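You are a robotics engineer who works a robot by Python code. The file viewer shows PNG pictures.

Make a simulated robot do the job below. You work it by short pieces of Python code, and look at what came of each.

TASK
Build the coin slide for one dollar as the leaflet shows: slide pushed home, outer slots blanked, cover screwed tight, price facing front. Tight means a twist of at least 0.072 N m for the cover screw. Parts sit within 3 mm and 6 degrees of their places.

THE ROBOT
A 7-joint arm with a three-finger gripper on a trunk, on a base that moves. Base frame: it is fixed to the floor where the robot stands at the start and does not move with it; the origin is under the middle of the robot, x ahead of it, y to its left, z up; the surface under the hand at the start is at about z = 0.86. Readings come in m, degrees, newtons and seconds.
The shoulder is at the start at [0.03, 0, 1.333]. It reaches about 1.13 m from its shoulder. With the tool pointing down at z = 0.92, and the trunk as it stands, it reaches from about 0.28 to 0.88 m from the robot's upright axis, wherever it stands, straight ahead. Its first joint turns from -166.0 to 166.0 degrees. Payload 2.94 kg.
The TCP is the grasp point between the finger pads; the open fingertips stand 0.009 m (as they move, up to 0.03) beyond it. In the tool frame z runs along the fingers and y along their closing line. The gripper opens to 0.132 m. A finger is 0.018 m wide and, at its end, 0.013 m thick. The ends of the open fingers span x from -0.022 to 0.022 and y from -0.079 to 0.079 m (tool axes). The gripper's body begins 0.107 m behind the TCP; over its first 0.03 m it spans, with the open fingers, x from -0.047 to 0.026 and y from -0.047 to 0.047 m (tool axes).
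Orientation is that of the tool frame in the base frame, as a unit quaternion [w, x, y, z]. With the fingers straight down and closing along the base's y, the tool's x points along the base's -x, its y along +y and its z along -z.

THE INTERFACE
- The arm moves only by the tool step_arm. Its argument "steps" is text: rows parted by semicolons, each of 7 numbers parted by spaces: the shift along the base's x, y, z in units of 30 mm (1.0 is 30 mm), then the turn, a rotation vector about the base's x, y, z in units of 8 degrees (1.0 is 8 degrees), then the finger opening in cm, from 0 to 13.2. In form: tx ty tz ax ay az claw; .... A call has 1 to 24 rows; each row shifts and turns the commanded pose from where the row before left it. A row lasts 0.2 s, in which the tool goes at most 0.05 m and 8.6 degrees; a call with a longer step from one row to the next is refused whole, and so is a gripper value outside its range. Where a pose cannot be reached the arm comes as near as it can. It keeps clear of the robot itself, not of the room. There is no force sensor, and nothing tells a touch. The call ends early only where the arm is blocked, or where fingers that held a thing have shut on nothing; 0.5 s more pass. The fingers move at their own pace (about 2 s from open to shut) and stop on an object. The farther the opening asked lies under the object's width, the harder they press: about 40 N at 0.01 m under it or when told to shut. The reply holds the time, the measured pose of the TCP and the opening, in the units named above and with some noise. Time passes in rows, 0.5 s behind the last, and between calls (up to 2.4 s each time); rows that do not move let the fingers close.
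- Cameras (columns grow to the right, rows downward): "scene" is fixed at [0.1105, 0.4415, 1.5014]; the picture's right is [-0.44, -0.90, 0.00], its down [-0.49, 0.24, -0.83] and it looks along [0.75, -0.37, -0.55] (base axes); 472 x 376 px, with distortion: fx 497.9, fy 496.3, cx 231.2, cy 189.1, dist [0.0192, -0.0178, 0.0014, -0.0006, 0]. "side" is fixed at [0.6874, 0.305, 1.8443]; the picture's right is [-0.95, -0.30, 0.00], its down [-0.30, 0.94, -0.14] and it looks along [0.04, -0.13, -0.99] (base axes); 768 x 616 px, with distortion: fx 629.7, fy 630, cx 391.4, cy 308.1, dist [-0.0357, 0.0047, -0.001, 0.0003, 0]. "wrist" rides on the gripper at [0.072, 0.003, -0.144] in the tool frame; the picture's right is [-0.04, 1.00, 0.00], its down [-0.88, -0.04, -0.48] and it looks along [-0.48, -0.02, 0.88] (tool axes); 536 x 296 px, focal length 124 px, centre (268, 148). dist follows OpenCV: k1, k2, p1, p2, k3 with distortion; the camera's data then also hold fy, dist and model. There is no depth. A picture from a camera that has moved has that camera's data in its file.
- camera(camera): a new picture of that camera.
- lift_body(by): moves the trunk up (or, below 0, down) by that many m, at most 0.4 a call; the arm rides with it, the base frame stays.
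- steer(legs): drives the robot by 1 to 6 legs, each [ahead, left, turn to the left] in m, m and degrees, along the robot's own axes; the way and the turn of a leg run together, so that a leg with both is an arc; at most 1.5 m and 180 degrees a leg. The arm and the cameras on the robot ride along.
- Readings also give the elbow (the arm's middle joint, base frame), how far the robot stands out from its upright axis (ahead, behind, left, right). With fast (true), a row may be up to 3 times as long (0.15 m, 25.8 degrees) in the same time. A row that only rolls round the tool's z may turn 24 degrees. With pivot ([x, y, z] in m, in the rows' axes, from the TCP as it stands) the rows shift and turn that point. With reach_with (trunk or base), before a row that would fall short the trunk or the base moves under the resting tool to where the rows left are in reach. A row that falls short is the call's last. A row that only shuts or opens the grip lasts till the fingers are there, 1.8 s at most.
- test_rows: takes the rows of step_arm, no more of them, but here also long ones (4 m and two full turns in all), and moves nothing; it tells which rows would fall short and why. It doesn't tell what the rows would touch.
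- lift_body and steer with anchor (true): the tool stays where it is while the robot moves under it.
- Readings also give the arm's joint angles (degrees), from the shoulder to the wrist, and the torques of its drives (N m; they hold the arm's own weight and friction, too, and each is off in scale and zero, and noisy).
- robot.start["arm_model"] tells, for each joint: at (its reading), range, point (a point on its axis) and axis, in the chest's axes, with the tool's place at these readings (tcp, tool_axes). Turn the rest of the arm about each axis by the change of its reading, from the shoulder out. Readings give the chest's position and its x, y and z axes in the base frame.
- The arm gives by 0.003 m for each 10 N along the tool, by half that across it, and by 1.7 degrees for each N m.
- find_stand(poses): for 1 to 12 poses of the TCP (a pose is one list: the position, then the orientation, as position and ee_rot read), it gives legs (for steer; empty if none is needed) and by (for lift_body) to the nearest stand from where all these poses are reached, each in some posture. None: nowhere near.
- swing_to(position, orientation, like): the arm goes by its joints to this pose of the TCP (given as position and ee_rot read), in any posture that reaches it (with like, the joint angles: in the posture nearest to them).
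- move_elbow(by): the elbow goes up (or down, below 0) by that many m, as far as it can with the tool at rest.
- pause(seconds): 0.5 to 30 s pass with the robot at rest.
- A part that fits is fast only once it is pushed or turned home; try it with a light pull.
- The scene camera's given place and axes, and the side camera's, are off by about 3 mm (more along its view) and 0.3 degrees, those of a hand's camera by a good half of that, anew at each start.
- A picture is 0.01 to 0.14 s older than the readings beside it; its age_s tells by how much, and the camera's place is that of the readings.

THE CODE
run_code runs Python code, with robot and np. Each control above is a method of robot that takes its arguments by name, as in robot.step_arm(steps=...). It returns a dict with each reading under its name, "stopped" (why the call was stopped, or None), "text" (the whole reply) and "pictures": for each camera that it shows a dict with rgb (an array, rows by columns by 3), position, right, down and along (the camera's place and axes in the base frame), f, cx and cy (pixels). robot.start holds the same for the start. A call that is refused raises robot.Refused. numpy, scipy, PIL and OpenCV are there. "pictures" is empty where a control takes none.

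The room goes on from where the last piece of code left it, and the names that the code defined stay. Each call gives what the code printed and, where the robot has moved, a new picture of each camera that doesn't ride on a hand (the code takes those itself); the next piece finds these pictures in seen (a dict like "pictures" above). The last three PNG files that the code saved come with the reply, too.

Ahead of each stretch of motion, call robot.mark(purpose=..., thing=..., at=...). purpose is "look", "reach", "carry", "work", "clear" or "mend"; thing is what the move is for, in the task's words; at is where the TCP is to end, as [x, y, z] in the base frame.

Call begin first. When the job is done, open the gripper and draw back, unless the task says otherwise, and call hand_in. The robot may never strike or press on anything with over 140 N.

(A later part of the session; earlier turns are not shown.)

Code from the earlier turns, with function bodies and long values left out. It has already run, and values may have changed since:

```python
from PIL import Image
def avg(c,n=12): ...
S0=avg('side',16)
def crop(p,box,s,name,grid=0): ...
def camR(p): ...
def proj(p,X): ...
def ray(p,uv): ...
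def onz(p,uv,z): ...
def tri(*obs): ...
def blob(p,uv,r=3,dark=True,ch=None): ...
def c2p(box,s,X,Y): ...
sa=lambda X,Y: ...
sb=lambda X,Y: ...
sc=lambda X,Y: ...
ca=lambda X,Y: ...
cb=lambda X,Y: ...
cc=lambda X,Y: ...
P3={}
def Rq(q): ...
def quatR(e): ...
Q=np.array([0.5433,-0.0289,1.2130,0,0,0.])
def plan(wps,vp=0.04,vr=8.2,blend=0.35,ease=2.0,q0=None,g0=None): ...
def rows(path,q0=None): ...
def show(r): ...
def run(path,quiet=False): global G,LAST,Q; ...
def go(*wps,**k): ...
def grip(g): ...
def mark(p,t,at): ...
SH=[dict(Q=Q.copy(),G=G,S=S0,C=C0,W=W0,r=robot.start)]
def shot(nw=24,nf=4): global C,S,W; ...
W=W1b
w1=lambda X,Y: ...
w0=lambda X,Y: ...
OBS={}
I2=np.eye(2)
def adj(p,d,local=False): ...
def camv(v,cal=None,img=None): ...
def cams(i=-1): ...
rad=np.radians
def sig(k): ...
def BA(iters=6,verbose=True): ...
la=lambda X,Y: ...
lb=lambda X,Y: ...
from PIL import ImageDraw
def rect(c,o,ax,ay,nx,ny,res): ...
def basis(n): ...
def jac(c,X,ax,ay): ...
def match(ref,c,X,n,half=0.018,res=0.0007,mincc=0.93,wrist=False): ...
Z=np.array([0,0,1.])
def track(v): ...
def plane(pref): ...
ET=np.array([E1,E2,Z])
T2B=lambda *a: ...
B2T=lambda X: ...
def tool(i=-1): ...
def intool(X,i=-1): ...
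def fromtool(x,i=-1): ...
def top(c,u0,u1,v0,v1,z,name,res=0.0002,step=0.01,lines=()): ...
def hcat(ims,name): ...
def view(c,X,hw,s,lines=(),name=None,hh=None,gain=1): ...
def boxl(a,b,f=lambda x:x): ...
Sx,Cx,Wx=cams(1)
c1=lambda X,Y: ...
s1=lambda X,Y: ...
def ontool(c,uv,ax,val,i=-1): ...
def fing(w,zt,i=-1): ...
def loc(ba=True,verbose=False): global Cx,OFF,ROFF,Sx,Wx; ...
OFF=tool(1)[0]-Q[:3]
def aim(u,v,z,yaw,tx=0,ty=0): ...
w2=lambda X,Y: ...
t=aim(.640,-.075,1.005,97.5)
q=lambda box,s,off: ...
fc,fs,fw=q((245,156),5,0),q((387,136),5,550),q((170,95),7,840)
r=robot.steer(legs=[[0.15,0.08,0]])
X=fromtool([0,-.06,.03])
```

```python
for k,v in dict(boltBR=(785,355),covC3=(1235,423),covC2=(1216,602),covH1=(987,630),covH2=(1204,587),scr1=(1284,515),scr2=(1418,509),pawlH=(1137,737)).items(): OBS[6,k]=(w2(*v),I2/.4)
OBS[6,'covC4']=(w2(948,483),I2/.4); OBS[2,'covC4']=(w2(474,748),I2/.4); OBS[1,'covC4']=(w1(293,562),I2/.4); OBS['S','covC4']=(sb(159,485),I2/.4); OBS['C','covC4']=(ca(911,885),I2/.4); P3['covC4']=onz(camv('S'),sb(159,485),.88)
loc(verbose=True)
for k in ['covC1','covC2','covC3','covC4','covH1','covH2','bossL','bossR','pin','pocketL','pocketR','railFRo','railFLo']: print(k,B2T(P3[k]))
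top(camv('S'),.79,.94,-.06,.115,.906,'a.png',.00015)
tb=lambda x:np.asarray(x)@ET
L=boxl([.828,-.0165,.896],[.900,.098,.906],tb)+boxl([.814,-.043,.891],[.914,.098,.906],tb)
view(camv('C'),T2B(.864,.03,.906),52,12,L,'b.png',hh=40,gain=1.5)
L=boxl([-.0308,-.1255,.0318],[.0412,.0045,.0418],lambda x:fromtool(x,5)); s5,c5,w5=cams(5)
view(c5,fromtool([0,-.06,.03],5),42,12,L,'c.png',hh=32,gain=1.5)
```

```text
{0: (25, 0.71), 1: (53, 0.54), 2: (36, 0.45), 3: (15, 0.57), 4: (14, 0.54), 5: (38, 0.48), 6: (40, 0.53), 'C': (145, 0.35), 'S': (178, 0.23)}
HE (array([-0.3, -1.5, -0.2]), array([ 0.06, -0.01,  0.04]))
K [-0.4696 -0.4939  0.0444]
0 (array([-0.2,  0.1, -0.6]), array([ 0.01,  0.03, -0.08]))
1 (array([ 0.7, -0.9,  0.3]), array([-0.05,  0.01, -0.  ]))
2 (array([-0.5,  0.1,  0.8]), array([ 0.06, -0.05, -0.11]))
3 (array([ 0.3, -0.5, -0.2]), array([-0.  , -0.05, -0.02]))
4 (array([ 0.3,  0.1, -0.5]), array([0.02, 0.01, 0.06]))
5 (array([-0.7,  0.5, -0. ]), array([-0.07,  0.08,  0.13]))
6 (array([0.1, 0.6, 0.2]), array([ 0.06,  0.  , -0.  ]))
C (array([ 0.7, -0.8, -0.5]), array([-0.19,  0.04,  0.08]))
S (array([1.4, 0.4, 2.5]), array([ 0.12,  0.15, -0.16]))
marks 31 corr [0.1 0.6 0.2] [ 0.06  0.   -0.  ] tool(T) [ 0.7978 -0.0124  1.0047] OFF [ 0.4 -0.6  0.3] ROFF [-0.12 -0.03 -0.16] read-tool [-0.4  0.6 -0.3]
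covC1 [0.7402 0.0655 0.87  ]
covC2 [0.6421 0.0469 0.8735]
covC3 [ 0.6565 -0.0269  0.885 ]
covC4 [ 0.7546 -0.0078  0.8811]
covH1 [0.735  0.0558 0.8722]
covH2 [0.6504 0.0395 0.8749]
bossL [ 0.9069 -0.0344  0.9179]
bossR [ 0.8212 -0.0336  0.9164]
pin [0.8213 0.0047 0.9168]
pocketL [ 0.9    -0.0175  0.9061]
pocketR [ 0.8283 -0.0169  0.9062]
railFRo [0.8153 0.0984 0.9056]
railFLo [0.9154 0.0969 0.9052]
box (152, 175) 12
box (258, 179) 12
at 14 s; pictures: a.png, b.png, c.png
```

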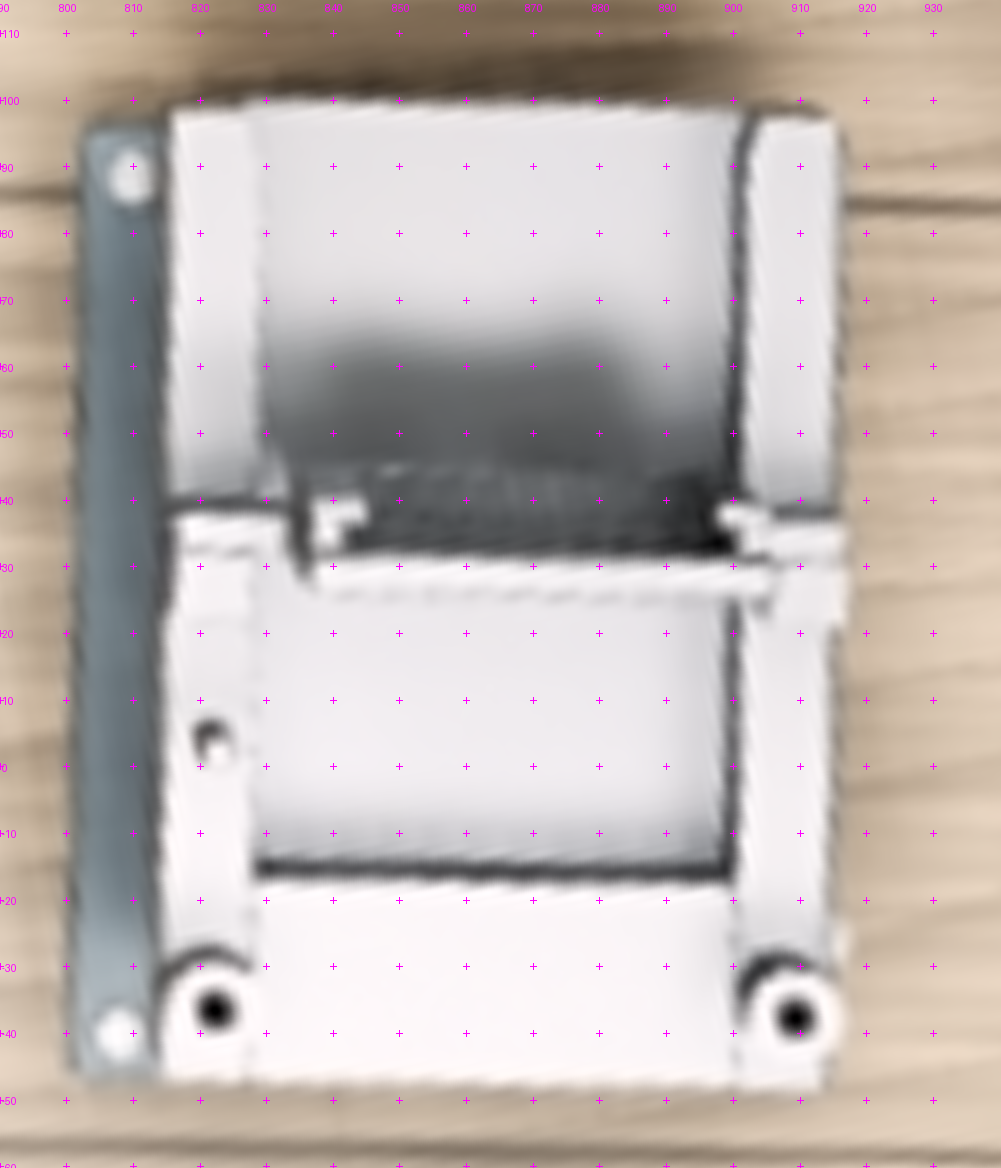

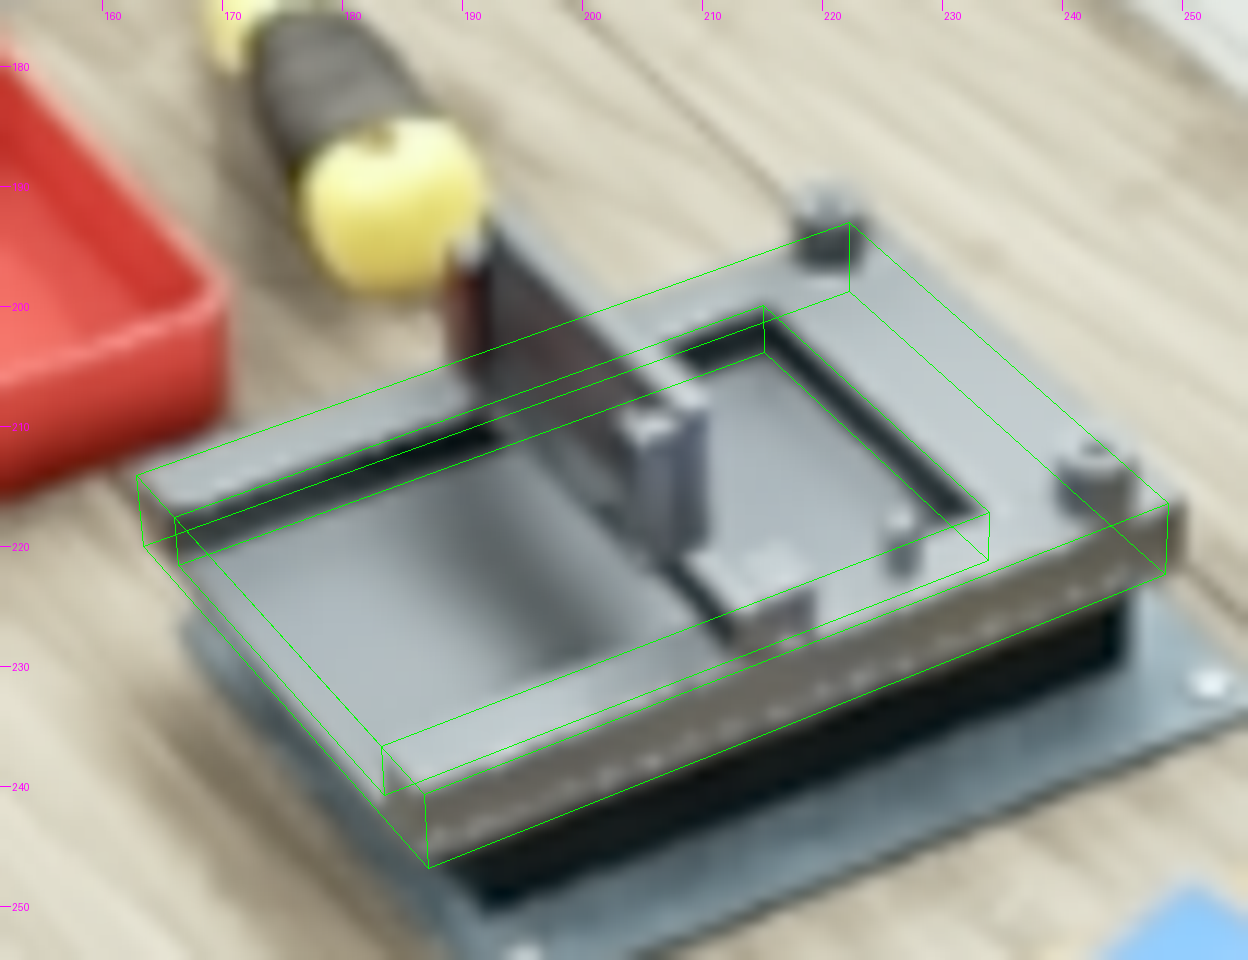

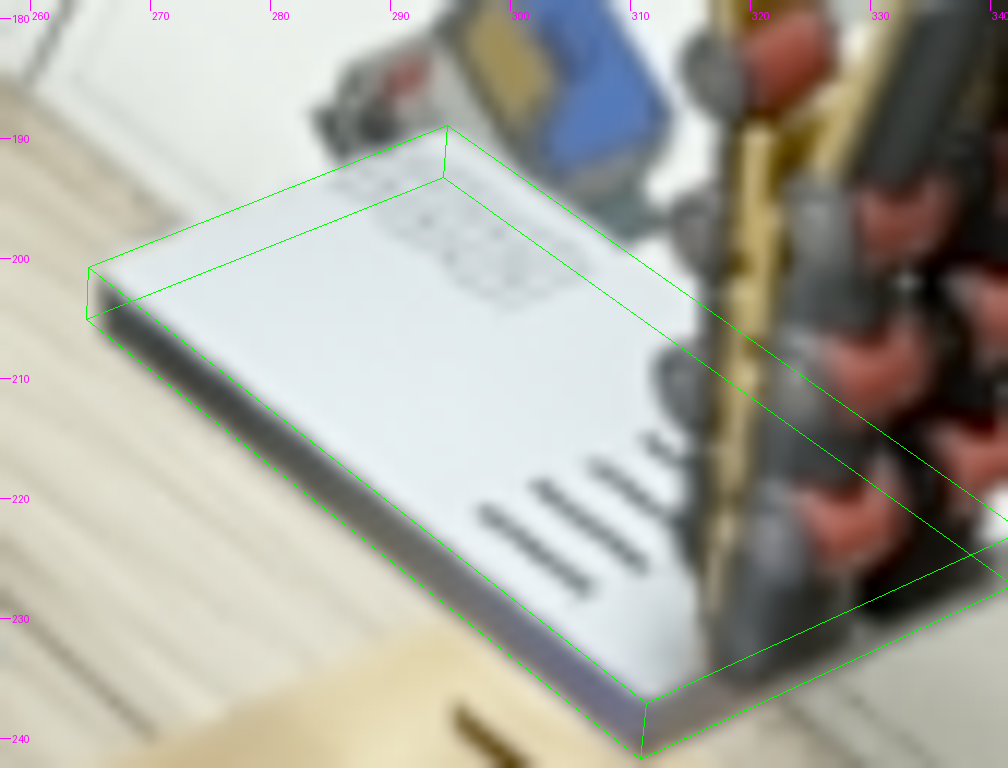

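```python
HY=6.0; Ho=T2B(.8642,-.034,0); H1=np.array([np.cos(rad(HY)),np.sin(rad(HY)),0]); EH=np.array([H1,[-H1[1],H1[0],0],Z])
H2B=lambda *a:np.array(a if len(a)==3 else a[0],float)@EH+Ho; B2H=lambda X:(np.asarray(X,float)[...,:3]-Ho)@EH.T
def aimH(a,b,z,yaw,tx=0,ty=0): return [*(H2B(a,b,z)-OFF),yaw,tx,ty]
t=aimH(.0052,.2655,.9395,6.15); mark('carry','slide',t)
go((aimH(.0052,.2675,.997,8),None),(t,None,.025),blend=.5); shot(); loc()
SLb=lambda:boxl([-.0306,-.1255,.032],[.041,.0045,.042],fromtool)
HL=boxl([-.0365,.0172,.896],[.0365,.132,.906],H2B)
X=H2B(0,.14,.903)
hcat([view(Cx,X,40,10,SLb()+HL,gain=1.3),view(Sx,X,40,10,SLb()+HL)],'a.png')
crop(W,(110,70,300,190),8,'b.png',10)
top(Sx,.80,.93,.04,.22,.9068,'c.png',.00018)
```

```text
t 17.9 stop None Q [0.8393 0.3323 0.9392 6.15   0.     0.    ] dpos mm [ 1.7 -0.4 -0.8] drot [ 0.36 -0.21 -0.08] w 0.0081
   J [-20.6, 50.8, 21.7, 67.4, 0.4, 39.4, 14.2] T [-0.49, -38.73, -25.54, -8.69, 0.0, -0.32, -0.23] chest [0.1589, 0.0846, 1.3325]
shot 7 cam in cmd tool [ 0.0721  0.0026 -0.1435] rot [ 0.39 -0.28 -0.06]
marks 11 corr [ 0.1 -0.3  0.4] [-0.07  0.02 -0.11] tool(T) [0.8724 0.2318 0.9388] OFF [ 0.1 -0.2 -0.3] ROFF [ 0.26 -0.06 -0.09] read-tool [ 1.6 -0.1 -0.4]
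box (130, 188) 10
box (270, 259) 10
at 18 s; pictures: scene, side, a.png, b.png, c.png
```

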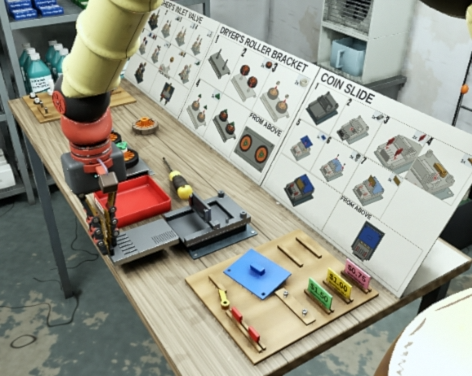

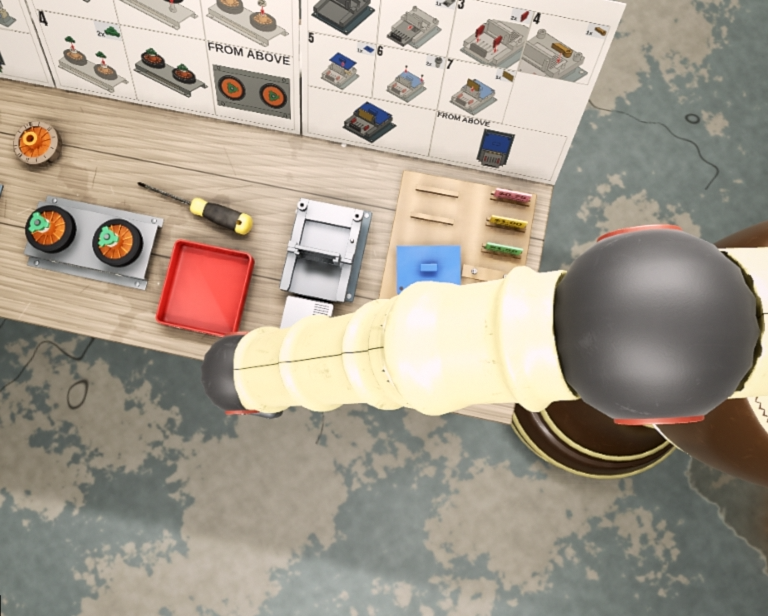

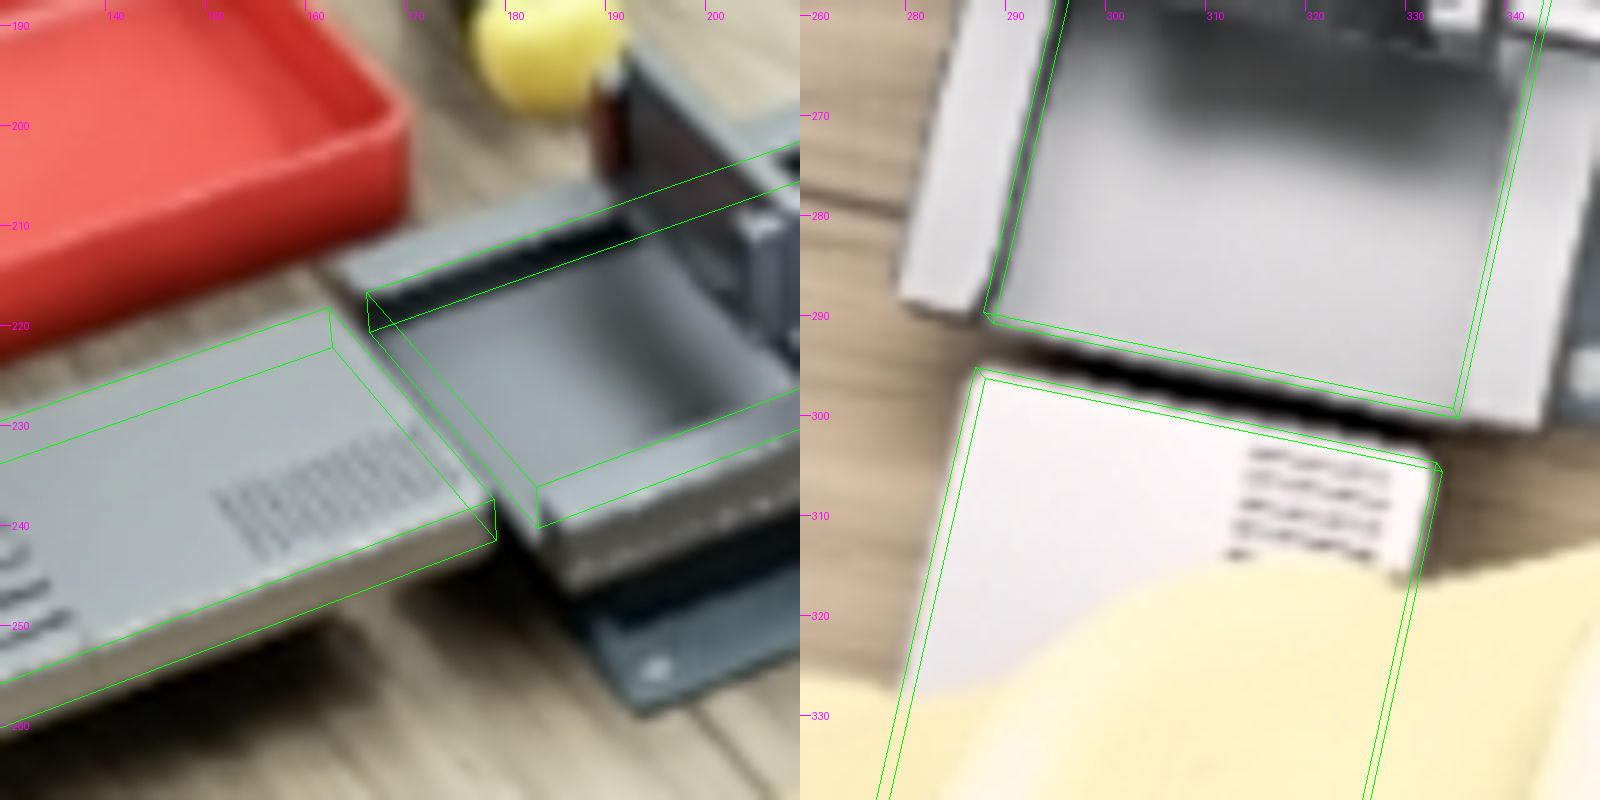

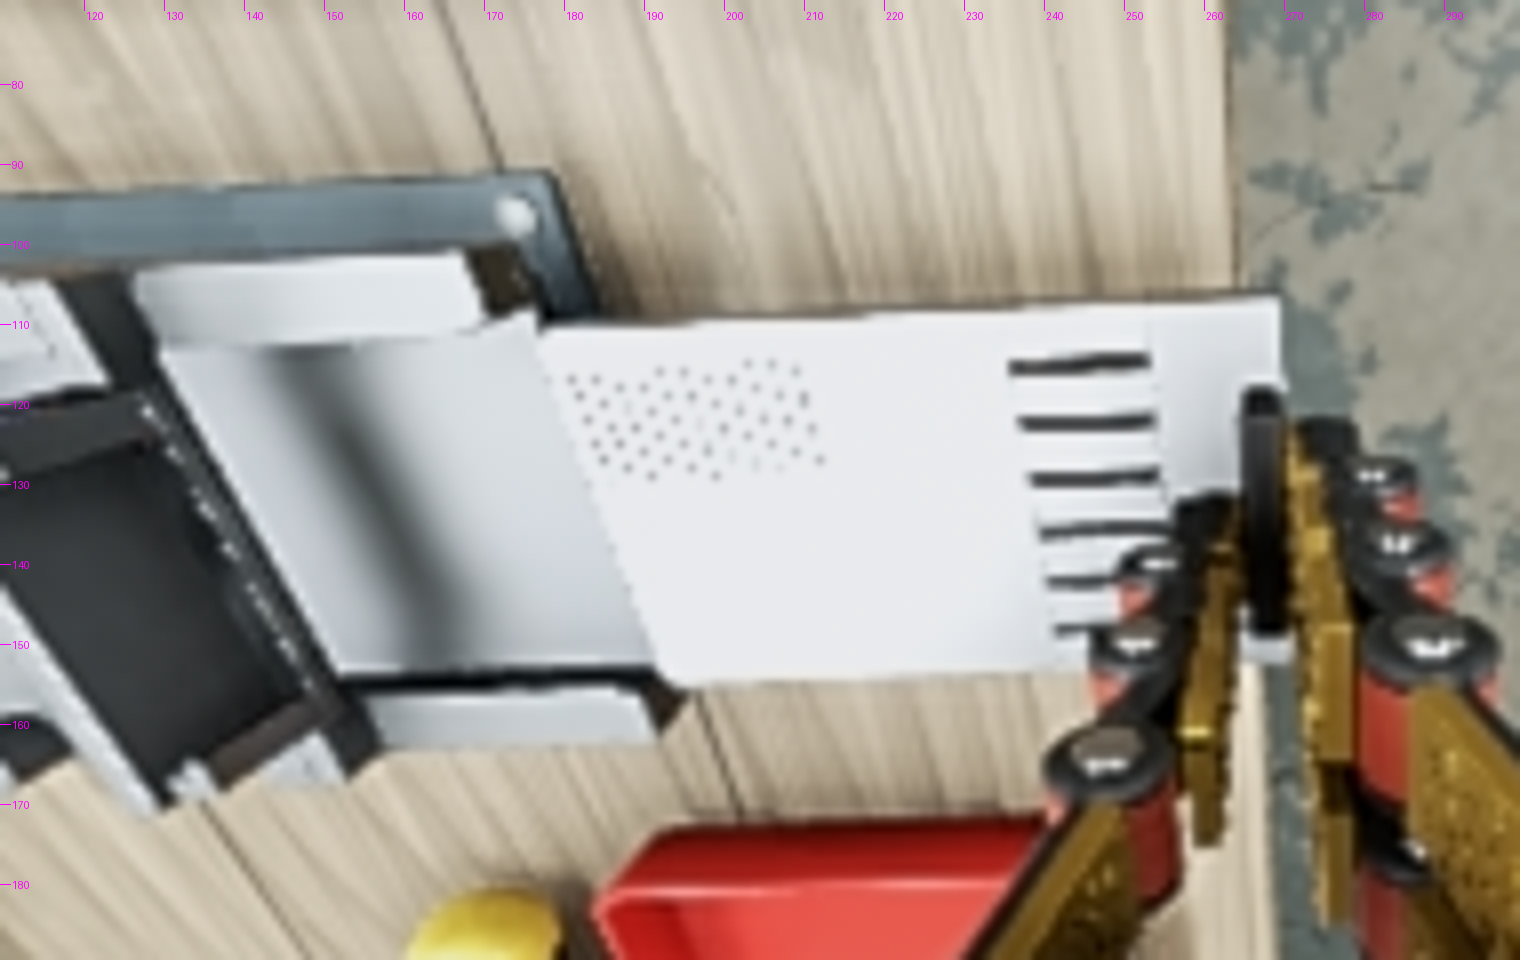

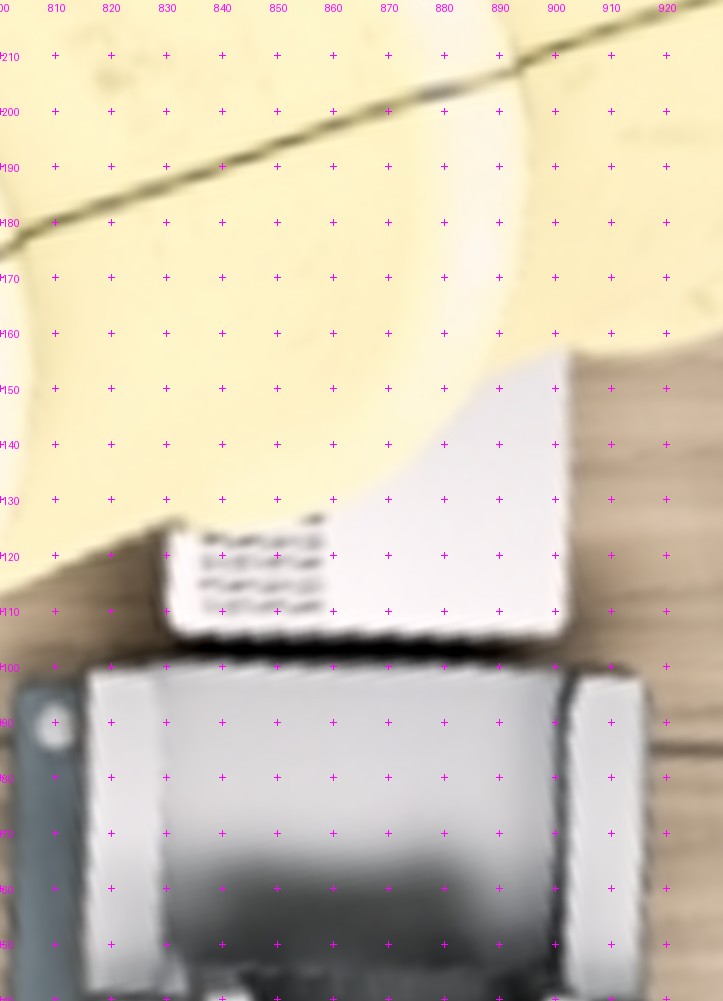

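```python
w7=q((110,70),8,0)
for k,v in dict(boltFR=(515,214),railFRo=(463,250),railFLo=(657,741)).items(): OBS[7,k]=(w7(*v),I2/.3)
loc()
for k in ['boltFR','railFRo','railFLo']: print(k,B2H(P3[k]),proj(Wx,P3[k])-OBS[7,k][0])
print(B2H(fromtool([[-.0306,-.1255,.042],[.041,-.1255,.042],[.041,.0045,.042]])))
def toph(c,u0,u1,v0,v1,z,name=None,res=0.0002,step=0.01,lines=(),gain=1):
    nx=int(round((u1-u0)/res))+1; ny=int(round((v1-v0)/res))+1
    a,_=rect(c,H2B((u0+u1)/2,(v0+v1)/2,z),EH[0],-EH[1],nx,ny,res); im=Image.fromarray((255*(np.clip(a,0,255)/255)**(1/gain)).astype(np.uint8)); d=ImageDraw.Draw(im)
    us=np.arange(np.ceil(u0/step),u1/step)*step; vs=np.arange(np.ceil(v0/step),v1/step)*step
    for u in us:
        d.text(((u-u0)/res-8,2),'%d'%round(u*1e3),fill=(255,0,255))
        for v in vs: x,y=(u-u0)/res,(v1-v)/res; d.line([(x-3,y),(x+3,y)],fill=(255,0,255)); d.line([(x,y-3),(x,y+3)],fill=(255,0,255))
    for v in vs: d.text((2,(v1-v)/res-5),'%d'%round(v*1e3),fill=(255,0,255))
    for L in lines: d.line([((p[0]-u0)/res,(v1-p[1])/res) for p in L],fill=(0,255,0))
    if name: im.save(name)
    return im
hcat([toph(c,-.055,.055,.06,.21,.906,lines=[[(s*.036,0),(s*.036,.3)] for s in(-1,1)]) for c in (Wx,Sx,Cx)],'a.png')
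```

```text
marks 11 corr [ 0.  -0.3  0.4] [-0.08  0.01 -0.1 ] tool(T) [0.8724 0.2319 0.9388] OFF [ 0.1 -0.2 -0.4] ROFF [ 0.25 -0.07 -0.08] read-tool [ 1.6 -0.2 -0.4]
boltFR [-0.052   0.1165  0.8646] [ 0.206 -0.14 ]
railFRo [-0.0497  0.1324  0.9041] [-0.1125 -0.0026]
railFLo [0.0503 0.1322 0.9049] [-0.0283 -0.1128]
[[ 0.0358  0.1407  0.8963]
 [-0.0358  0.1406  0.8962]
 [-0.036   0.2706  0.8967]]
at 18 s; pictures: a.png
```

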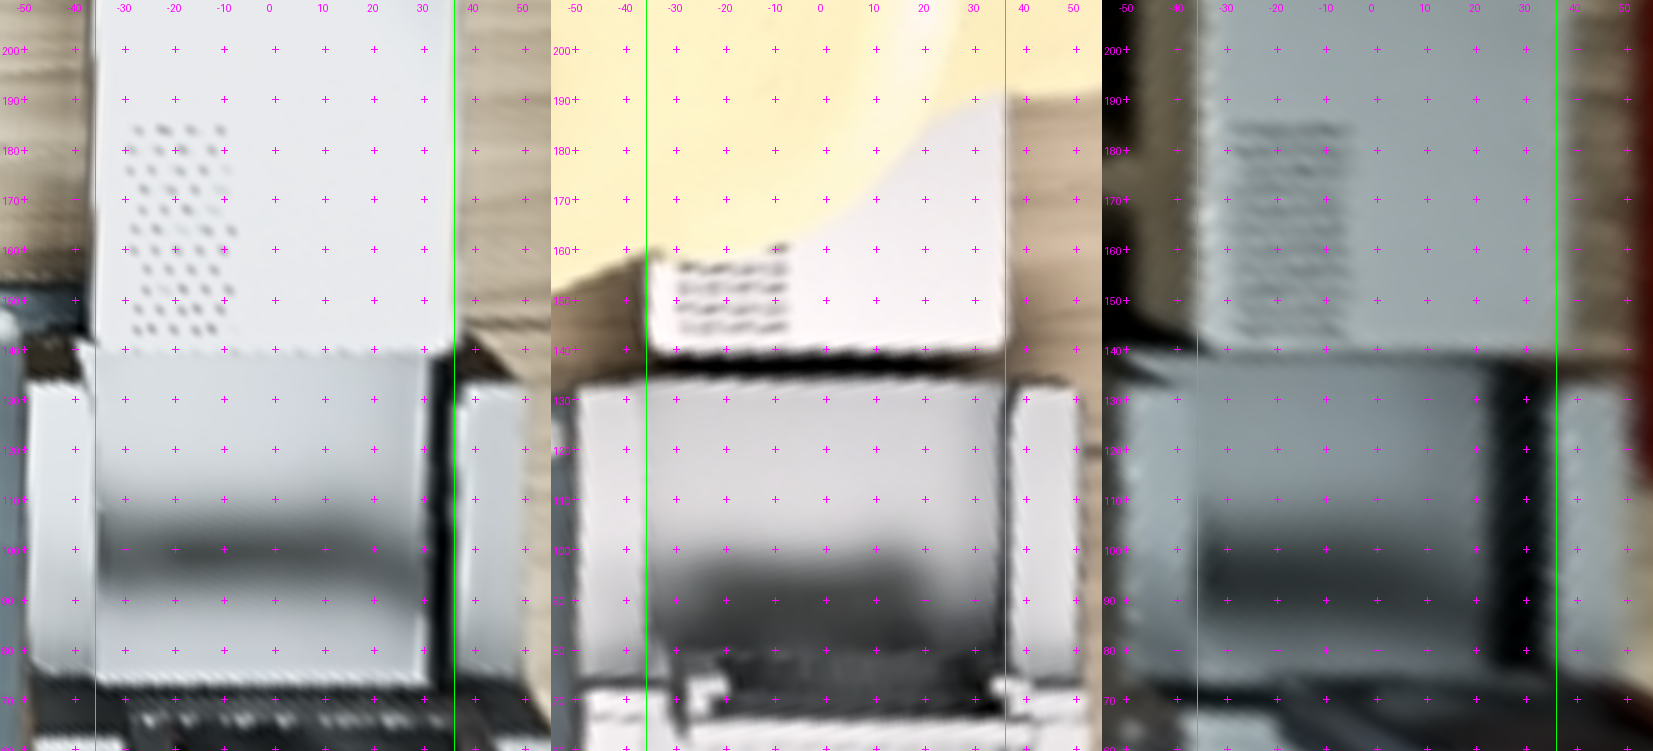

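```python
mark('work','slide',H2B(.0052,.141,.9375))
go((aimH(.0052,.245,.9392,6.1,-.1),None),(aimH(.0052,.215,.9375,6.1,-.1),None),(aimH(.0052,.194,.9373,6.1,-.1),None),vp=.008)
shot(); loc(); print(B2H(tool()[0]))
hcat([toph(c,-.055,.055,.0,.21,.905,res=.00025) for c in (Wx,Sx,Cx)],'a.png')
```

```text
t 20.4 stop None Q [ 0.847   0.2608  0.9377  6.1    -0.1     0.    ] dpos mm [ 1.5  0.7 -0.6] drot [-0.13 -0.01 -0.14] w 0.0081
   J [-15.0, 49.2, 22.9, 69.4, -0.3, 38.1, 9.3] T [-0.34, -38.38, -24.99, -8.38, -0.01, -0.25, -0.15] chest [0.1584, 0.085, 1.3312]
shot 8 cam in cmd tool [ 0.071   0.0043 -0.144 ] rot [-0.18 -0.24 -0.11]
marks 14 corr [-0.3 -0.1  0.2] [0.01 0.08 0.  ] tool(T) [0.8723 0.1608 0.9374] OFF [ 0.5  0.7 -0.4] ROFF [-0.22  0.05 -0.03] read-tool [ 1.  -0.  -0.3]
[0.0057 0.1949 0.9374]
at 20 s; pictures: scene, side, a.png
```

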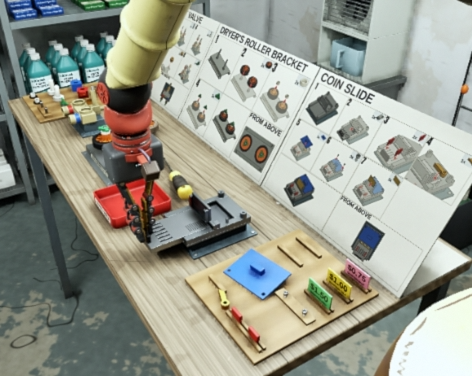

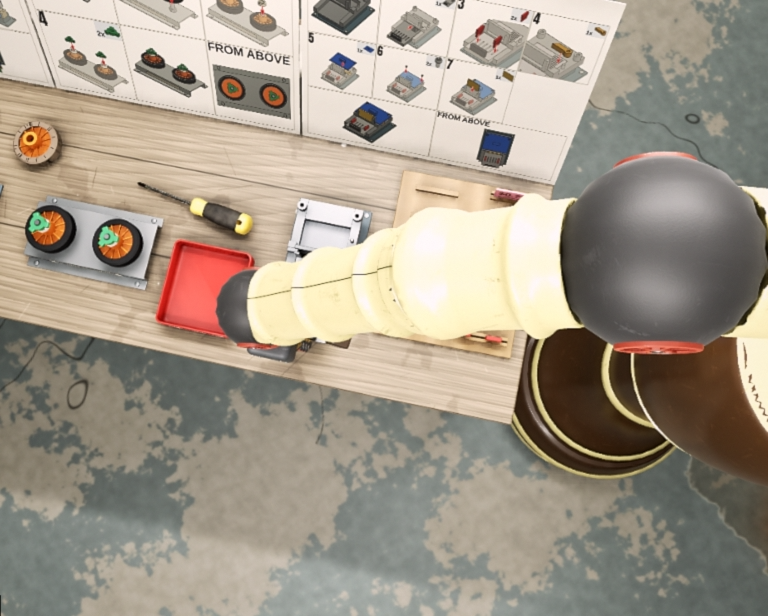

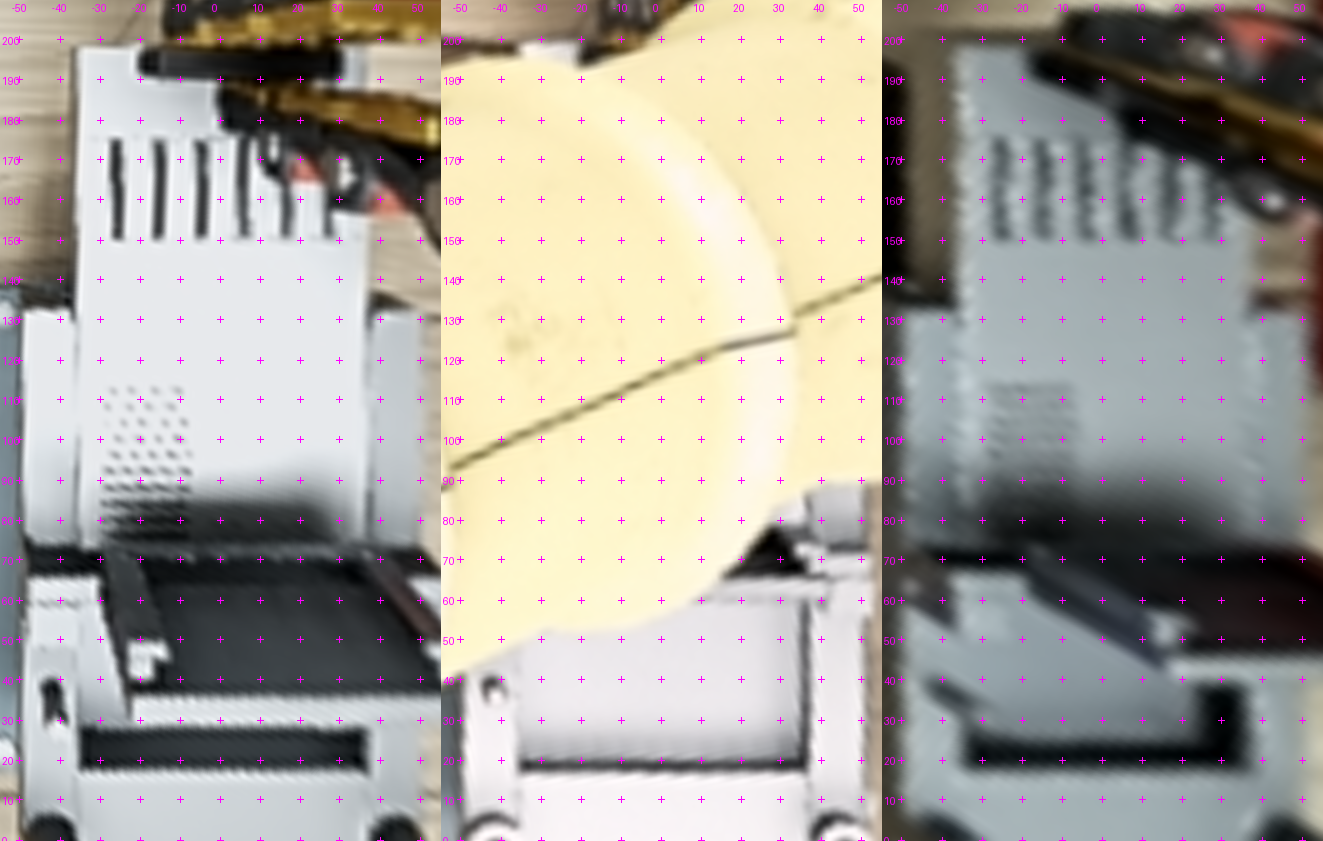

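```python
go((aimH(.0056,.150,.9373,6.1,-.1),None,.010),(aimH(.0056,.1402,.9373,6.1,-.1),None,.003))
shot(); loc(); print(B2H(tool()[0]))
hcat([toph(c,-.055,.055,.0,.17,.905,res=.0002) for c in (Wx,Sx,Cx)],'a.png')
```

```text
t 22.6 stop None Q [ 0.8527  0.2063  0.9377  6.1    -0.1     0.    ] dpos mm [0.5 4.  1. ] drot [ 0.1  -0.   -0.26] w 0.0081
   J [-10.5, 48.3, 23.5, 70.4, 0.1, 37.4, 4.6] T [7.56, -36.73, -23.4, -7.24, -1.89, 0.01, -0.22] chest [0.1584, 0.0845, 1.3329]
shot 9 cam in cmd tool [ 0.0705  0.0069 -0.1449] rot [ 0.02 -0.22 -0.17]
marks 20 corr [-0.4  0.2 -0.1] [-0.01  0.03 -0.04] tool(T) [0.8721 0.1093 0.938 ] OFF [0.7 4.  0.4] ROFF [-0.05  0.02 -0.14] read-tool [-0.2 -0.   0.7]
[0.0062 0.1434 0.938 ]
at 23 s; pictures: scene, side, a.png
```

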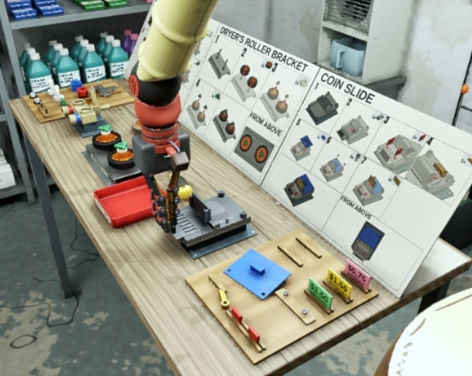

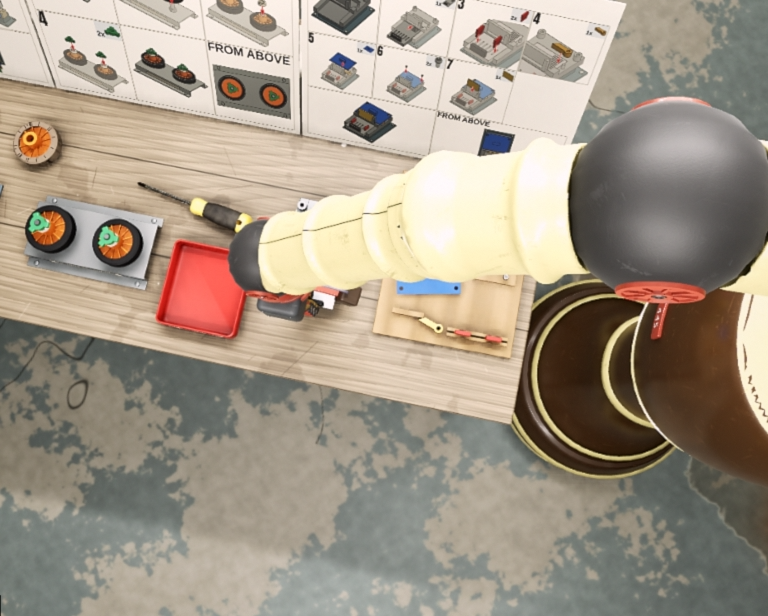

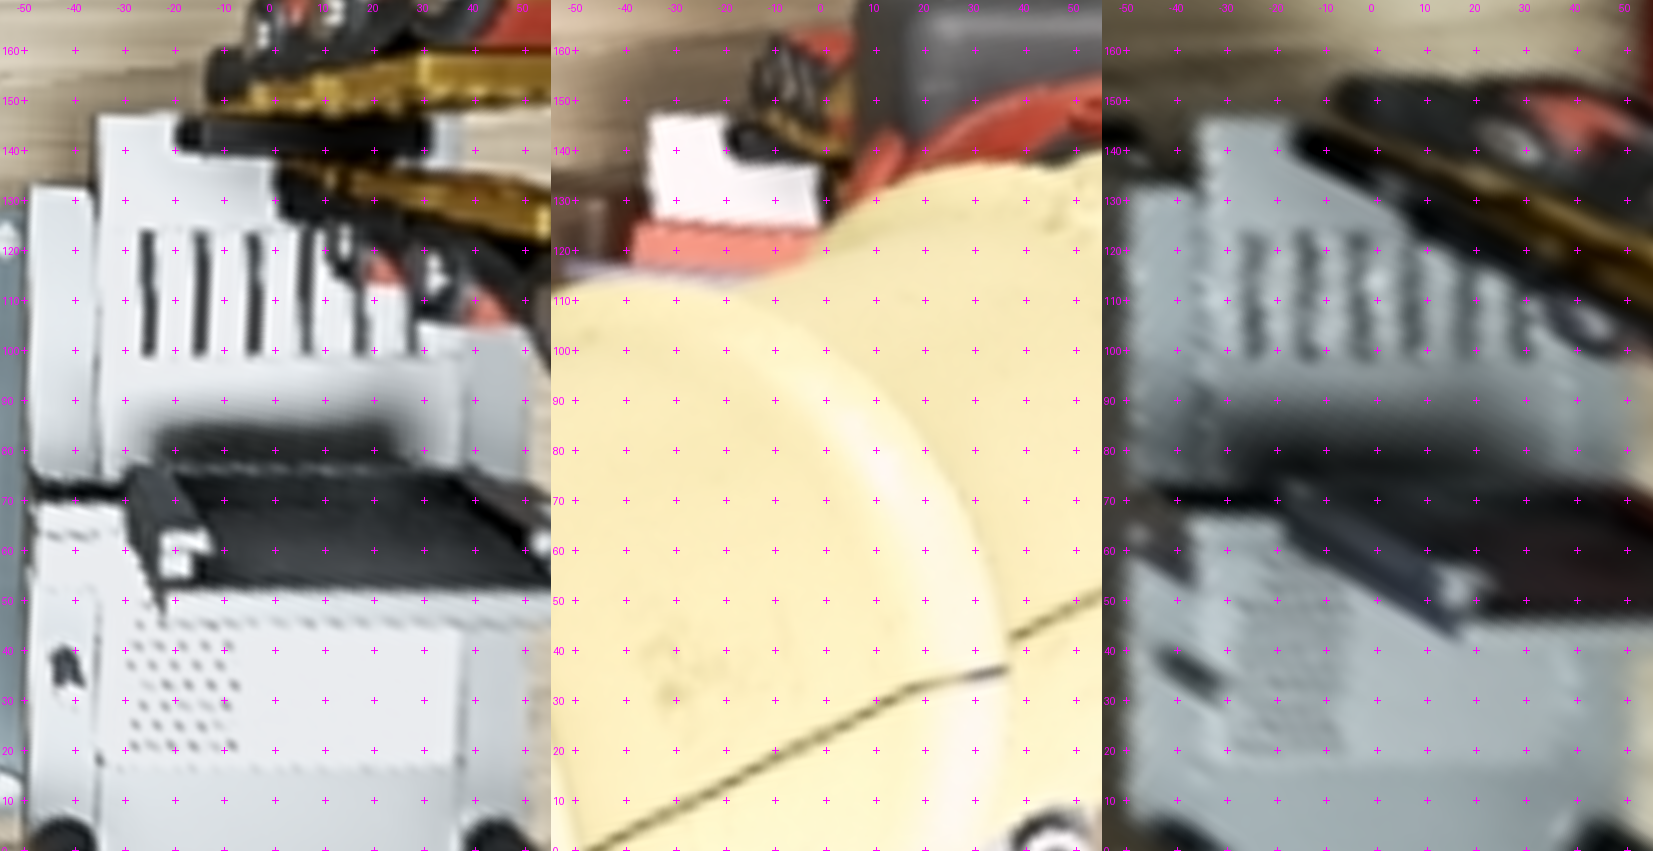

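```python
Qh=Q.copy(); mark('work','slide',H2B(.006,.1445,.9375))
t=Qh.copy(); t[:3]+=EH[1]*.0048
go((t,None),vp=.003); shot(); loc(); print(B2H(tool()[0]))
hcat([toph(c,-.055,.055,.0,.17,.905,res=.0002) for c in (Wx,Sx,Cx)],'a.png')
```

```text
t 24.3 stop None Q [ 0.8522  0.2111  0.9377  6.1    -0.1     0.    ] dpos mm [1.2 1.3 0.4] drot [-0.12 -0.24  0.09] w 0.0081
   J [-11.0, 48.1, 23.6, 70.6, -0.5, 37.1, 5.3] T [-1.27, -36.53, -23.62, -6.94, 0.15, 0.58, -0.11] chest [0.1589, 0.0842, 1.3309]
shot 10 cam in cmd tool [ 0.0718  0.0044 -0.1448] rot [-0.24 -0.33  0.09]
marks 20 corr [ 0.1  0.4 -0.3] [ 0.05 -0.03 -0.04] tool(T) [0.8716 0.1116 0.9379] OFF [0.5 1.4 0.3] ROFF [-0.25 -0.16  0.13] read-tool [ 0.7 -0.1  0.2]
[0.0056 0.1456 0.9379]
at 24 s; pictures: scene, side, a.png
```

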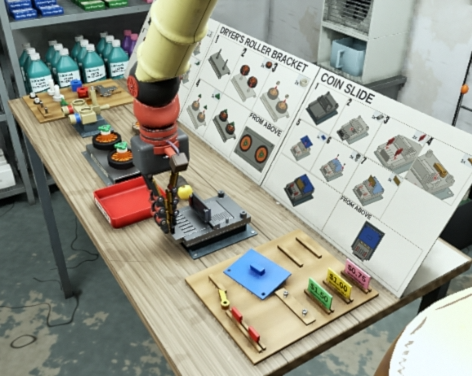

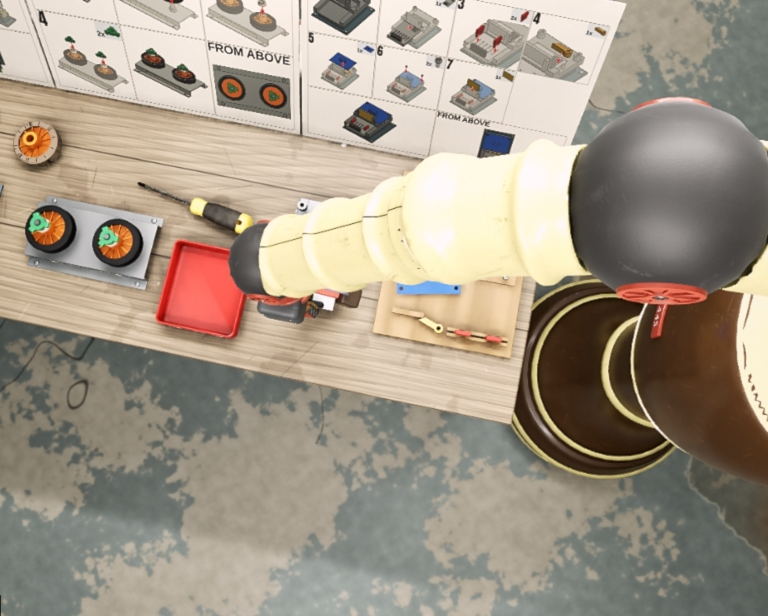

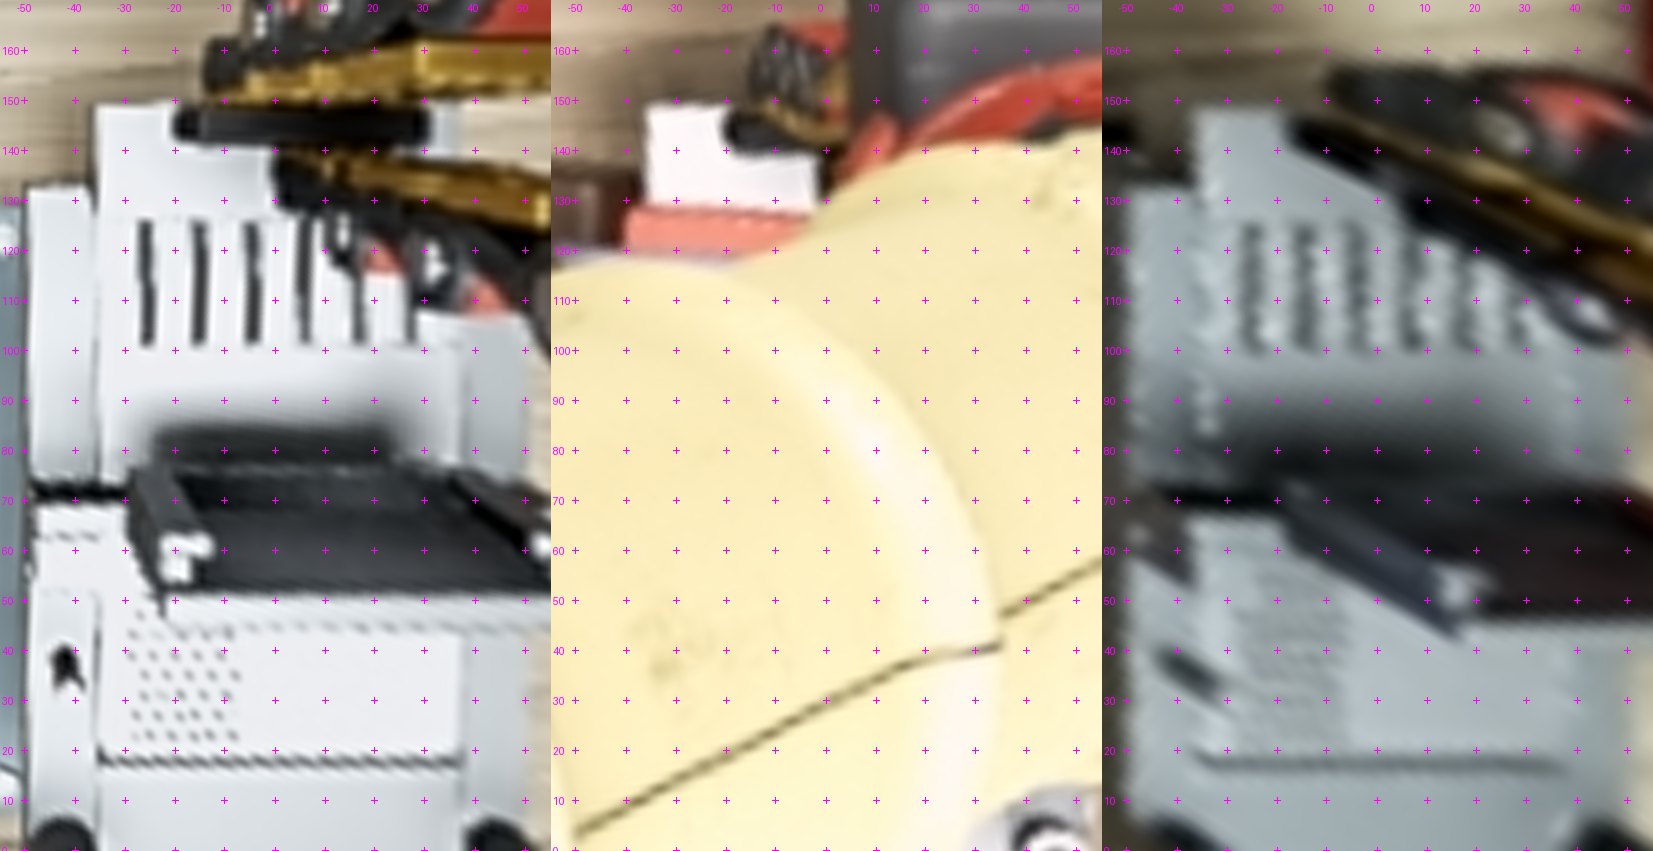

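```python
t=Qh.copy(); t[:3]-=EH[1]*.003; t[2]+=.0003
mark('work','slide',H2B(.0056,.143,.9375))
go((t,None),vp=.003); shot(); loc(); print(B2H(tool()[0]))
hcat([toph(c,-.055,.055,.0,.17,.905,res=.0002) for c in (Wx,Sx,Cx)],'a.png')
X=T2B(.605,.109,.88)
hcat([view(cams(7)[2],X,40,10,hh=30),view(cams(6)[2],X,40,10,hh=30)],'b.png')
hcat([top(camv('S'),.55,.72,.08,.135,.891,None,.00012)],'c.png')
print(B2T(P3['blank1']),B2T(P3['blank2']))
```

```text
t 25.4 stop None Q [ 0.853   0.2034  0.938   6.1    -0.1     0.    ] dpos mm [-0.1  6.8  0.7] drot [ 0.34 -0.22 -0.14] w 0.0081
   J [-10.4, 48.0, 23.7, 70.7, 0.5, 37.1, 4.0] T [7.95, -35.34, -22.59, -6.18, -1.75, 1.04, -0.24] chest [0.1591, 0.0872, 1.3311]
shot 11 cam in cmd tool [ 0.0719  0.0093 -0.1453] rot [ 0.38 -0.25 -0.1 ]
marks 20 corr [ 0.4 -0.2 -0.4] [-0.07 -0.03  0.02] tool(T) [0.8717 0.1091 0.9387] OFF [0.  6.7 0.7] ROFF [ 0.25 -0.08 -0.01] read-tool [-0.1  0.1  0. ]
[0.0058 0.1432 0.9387]
box (33, -251) 10
box (302, 132) 10
[0.6298 0.109  0.89  ] [0.5816 0.109  0.8902]
at 25 s; pictures: scene, side, a.png, b.png, c.png
```

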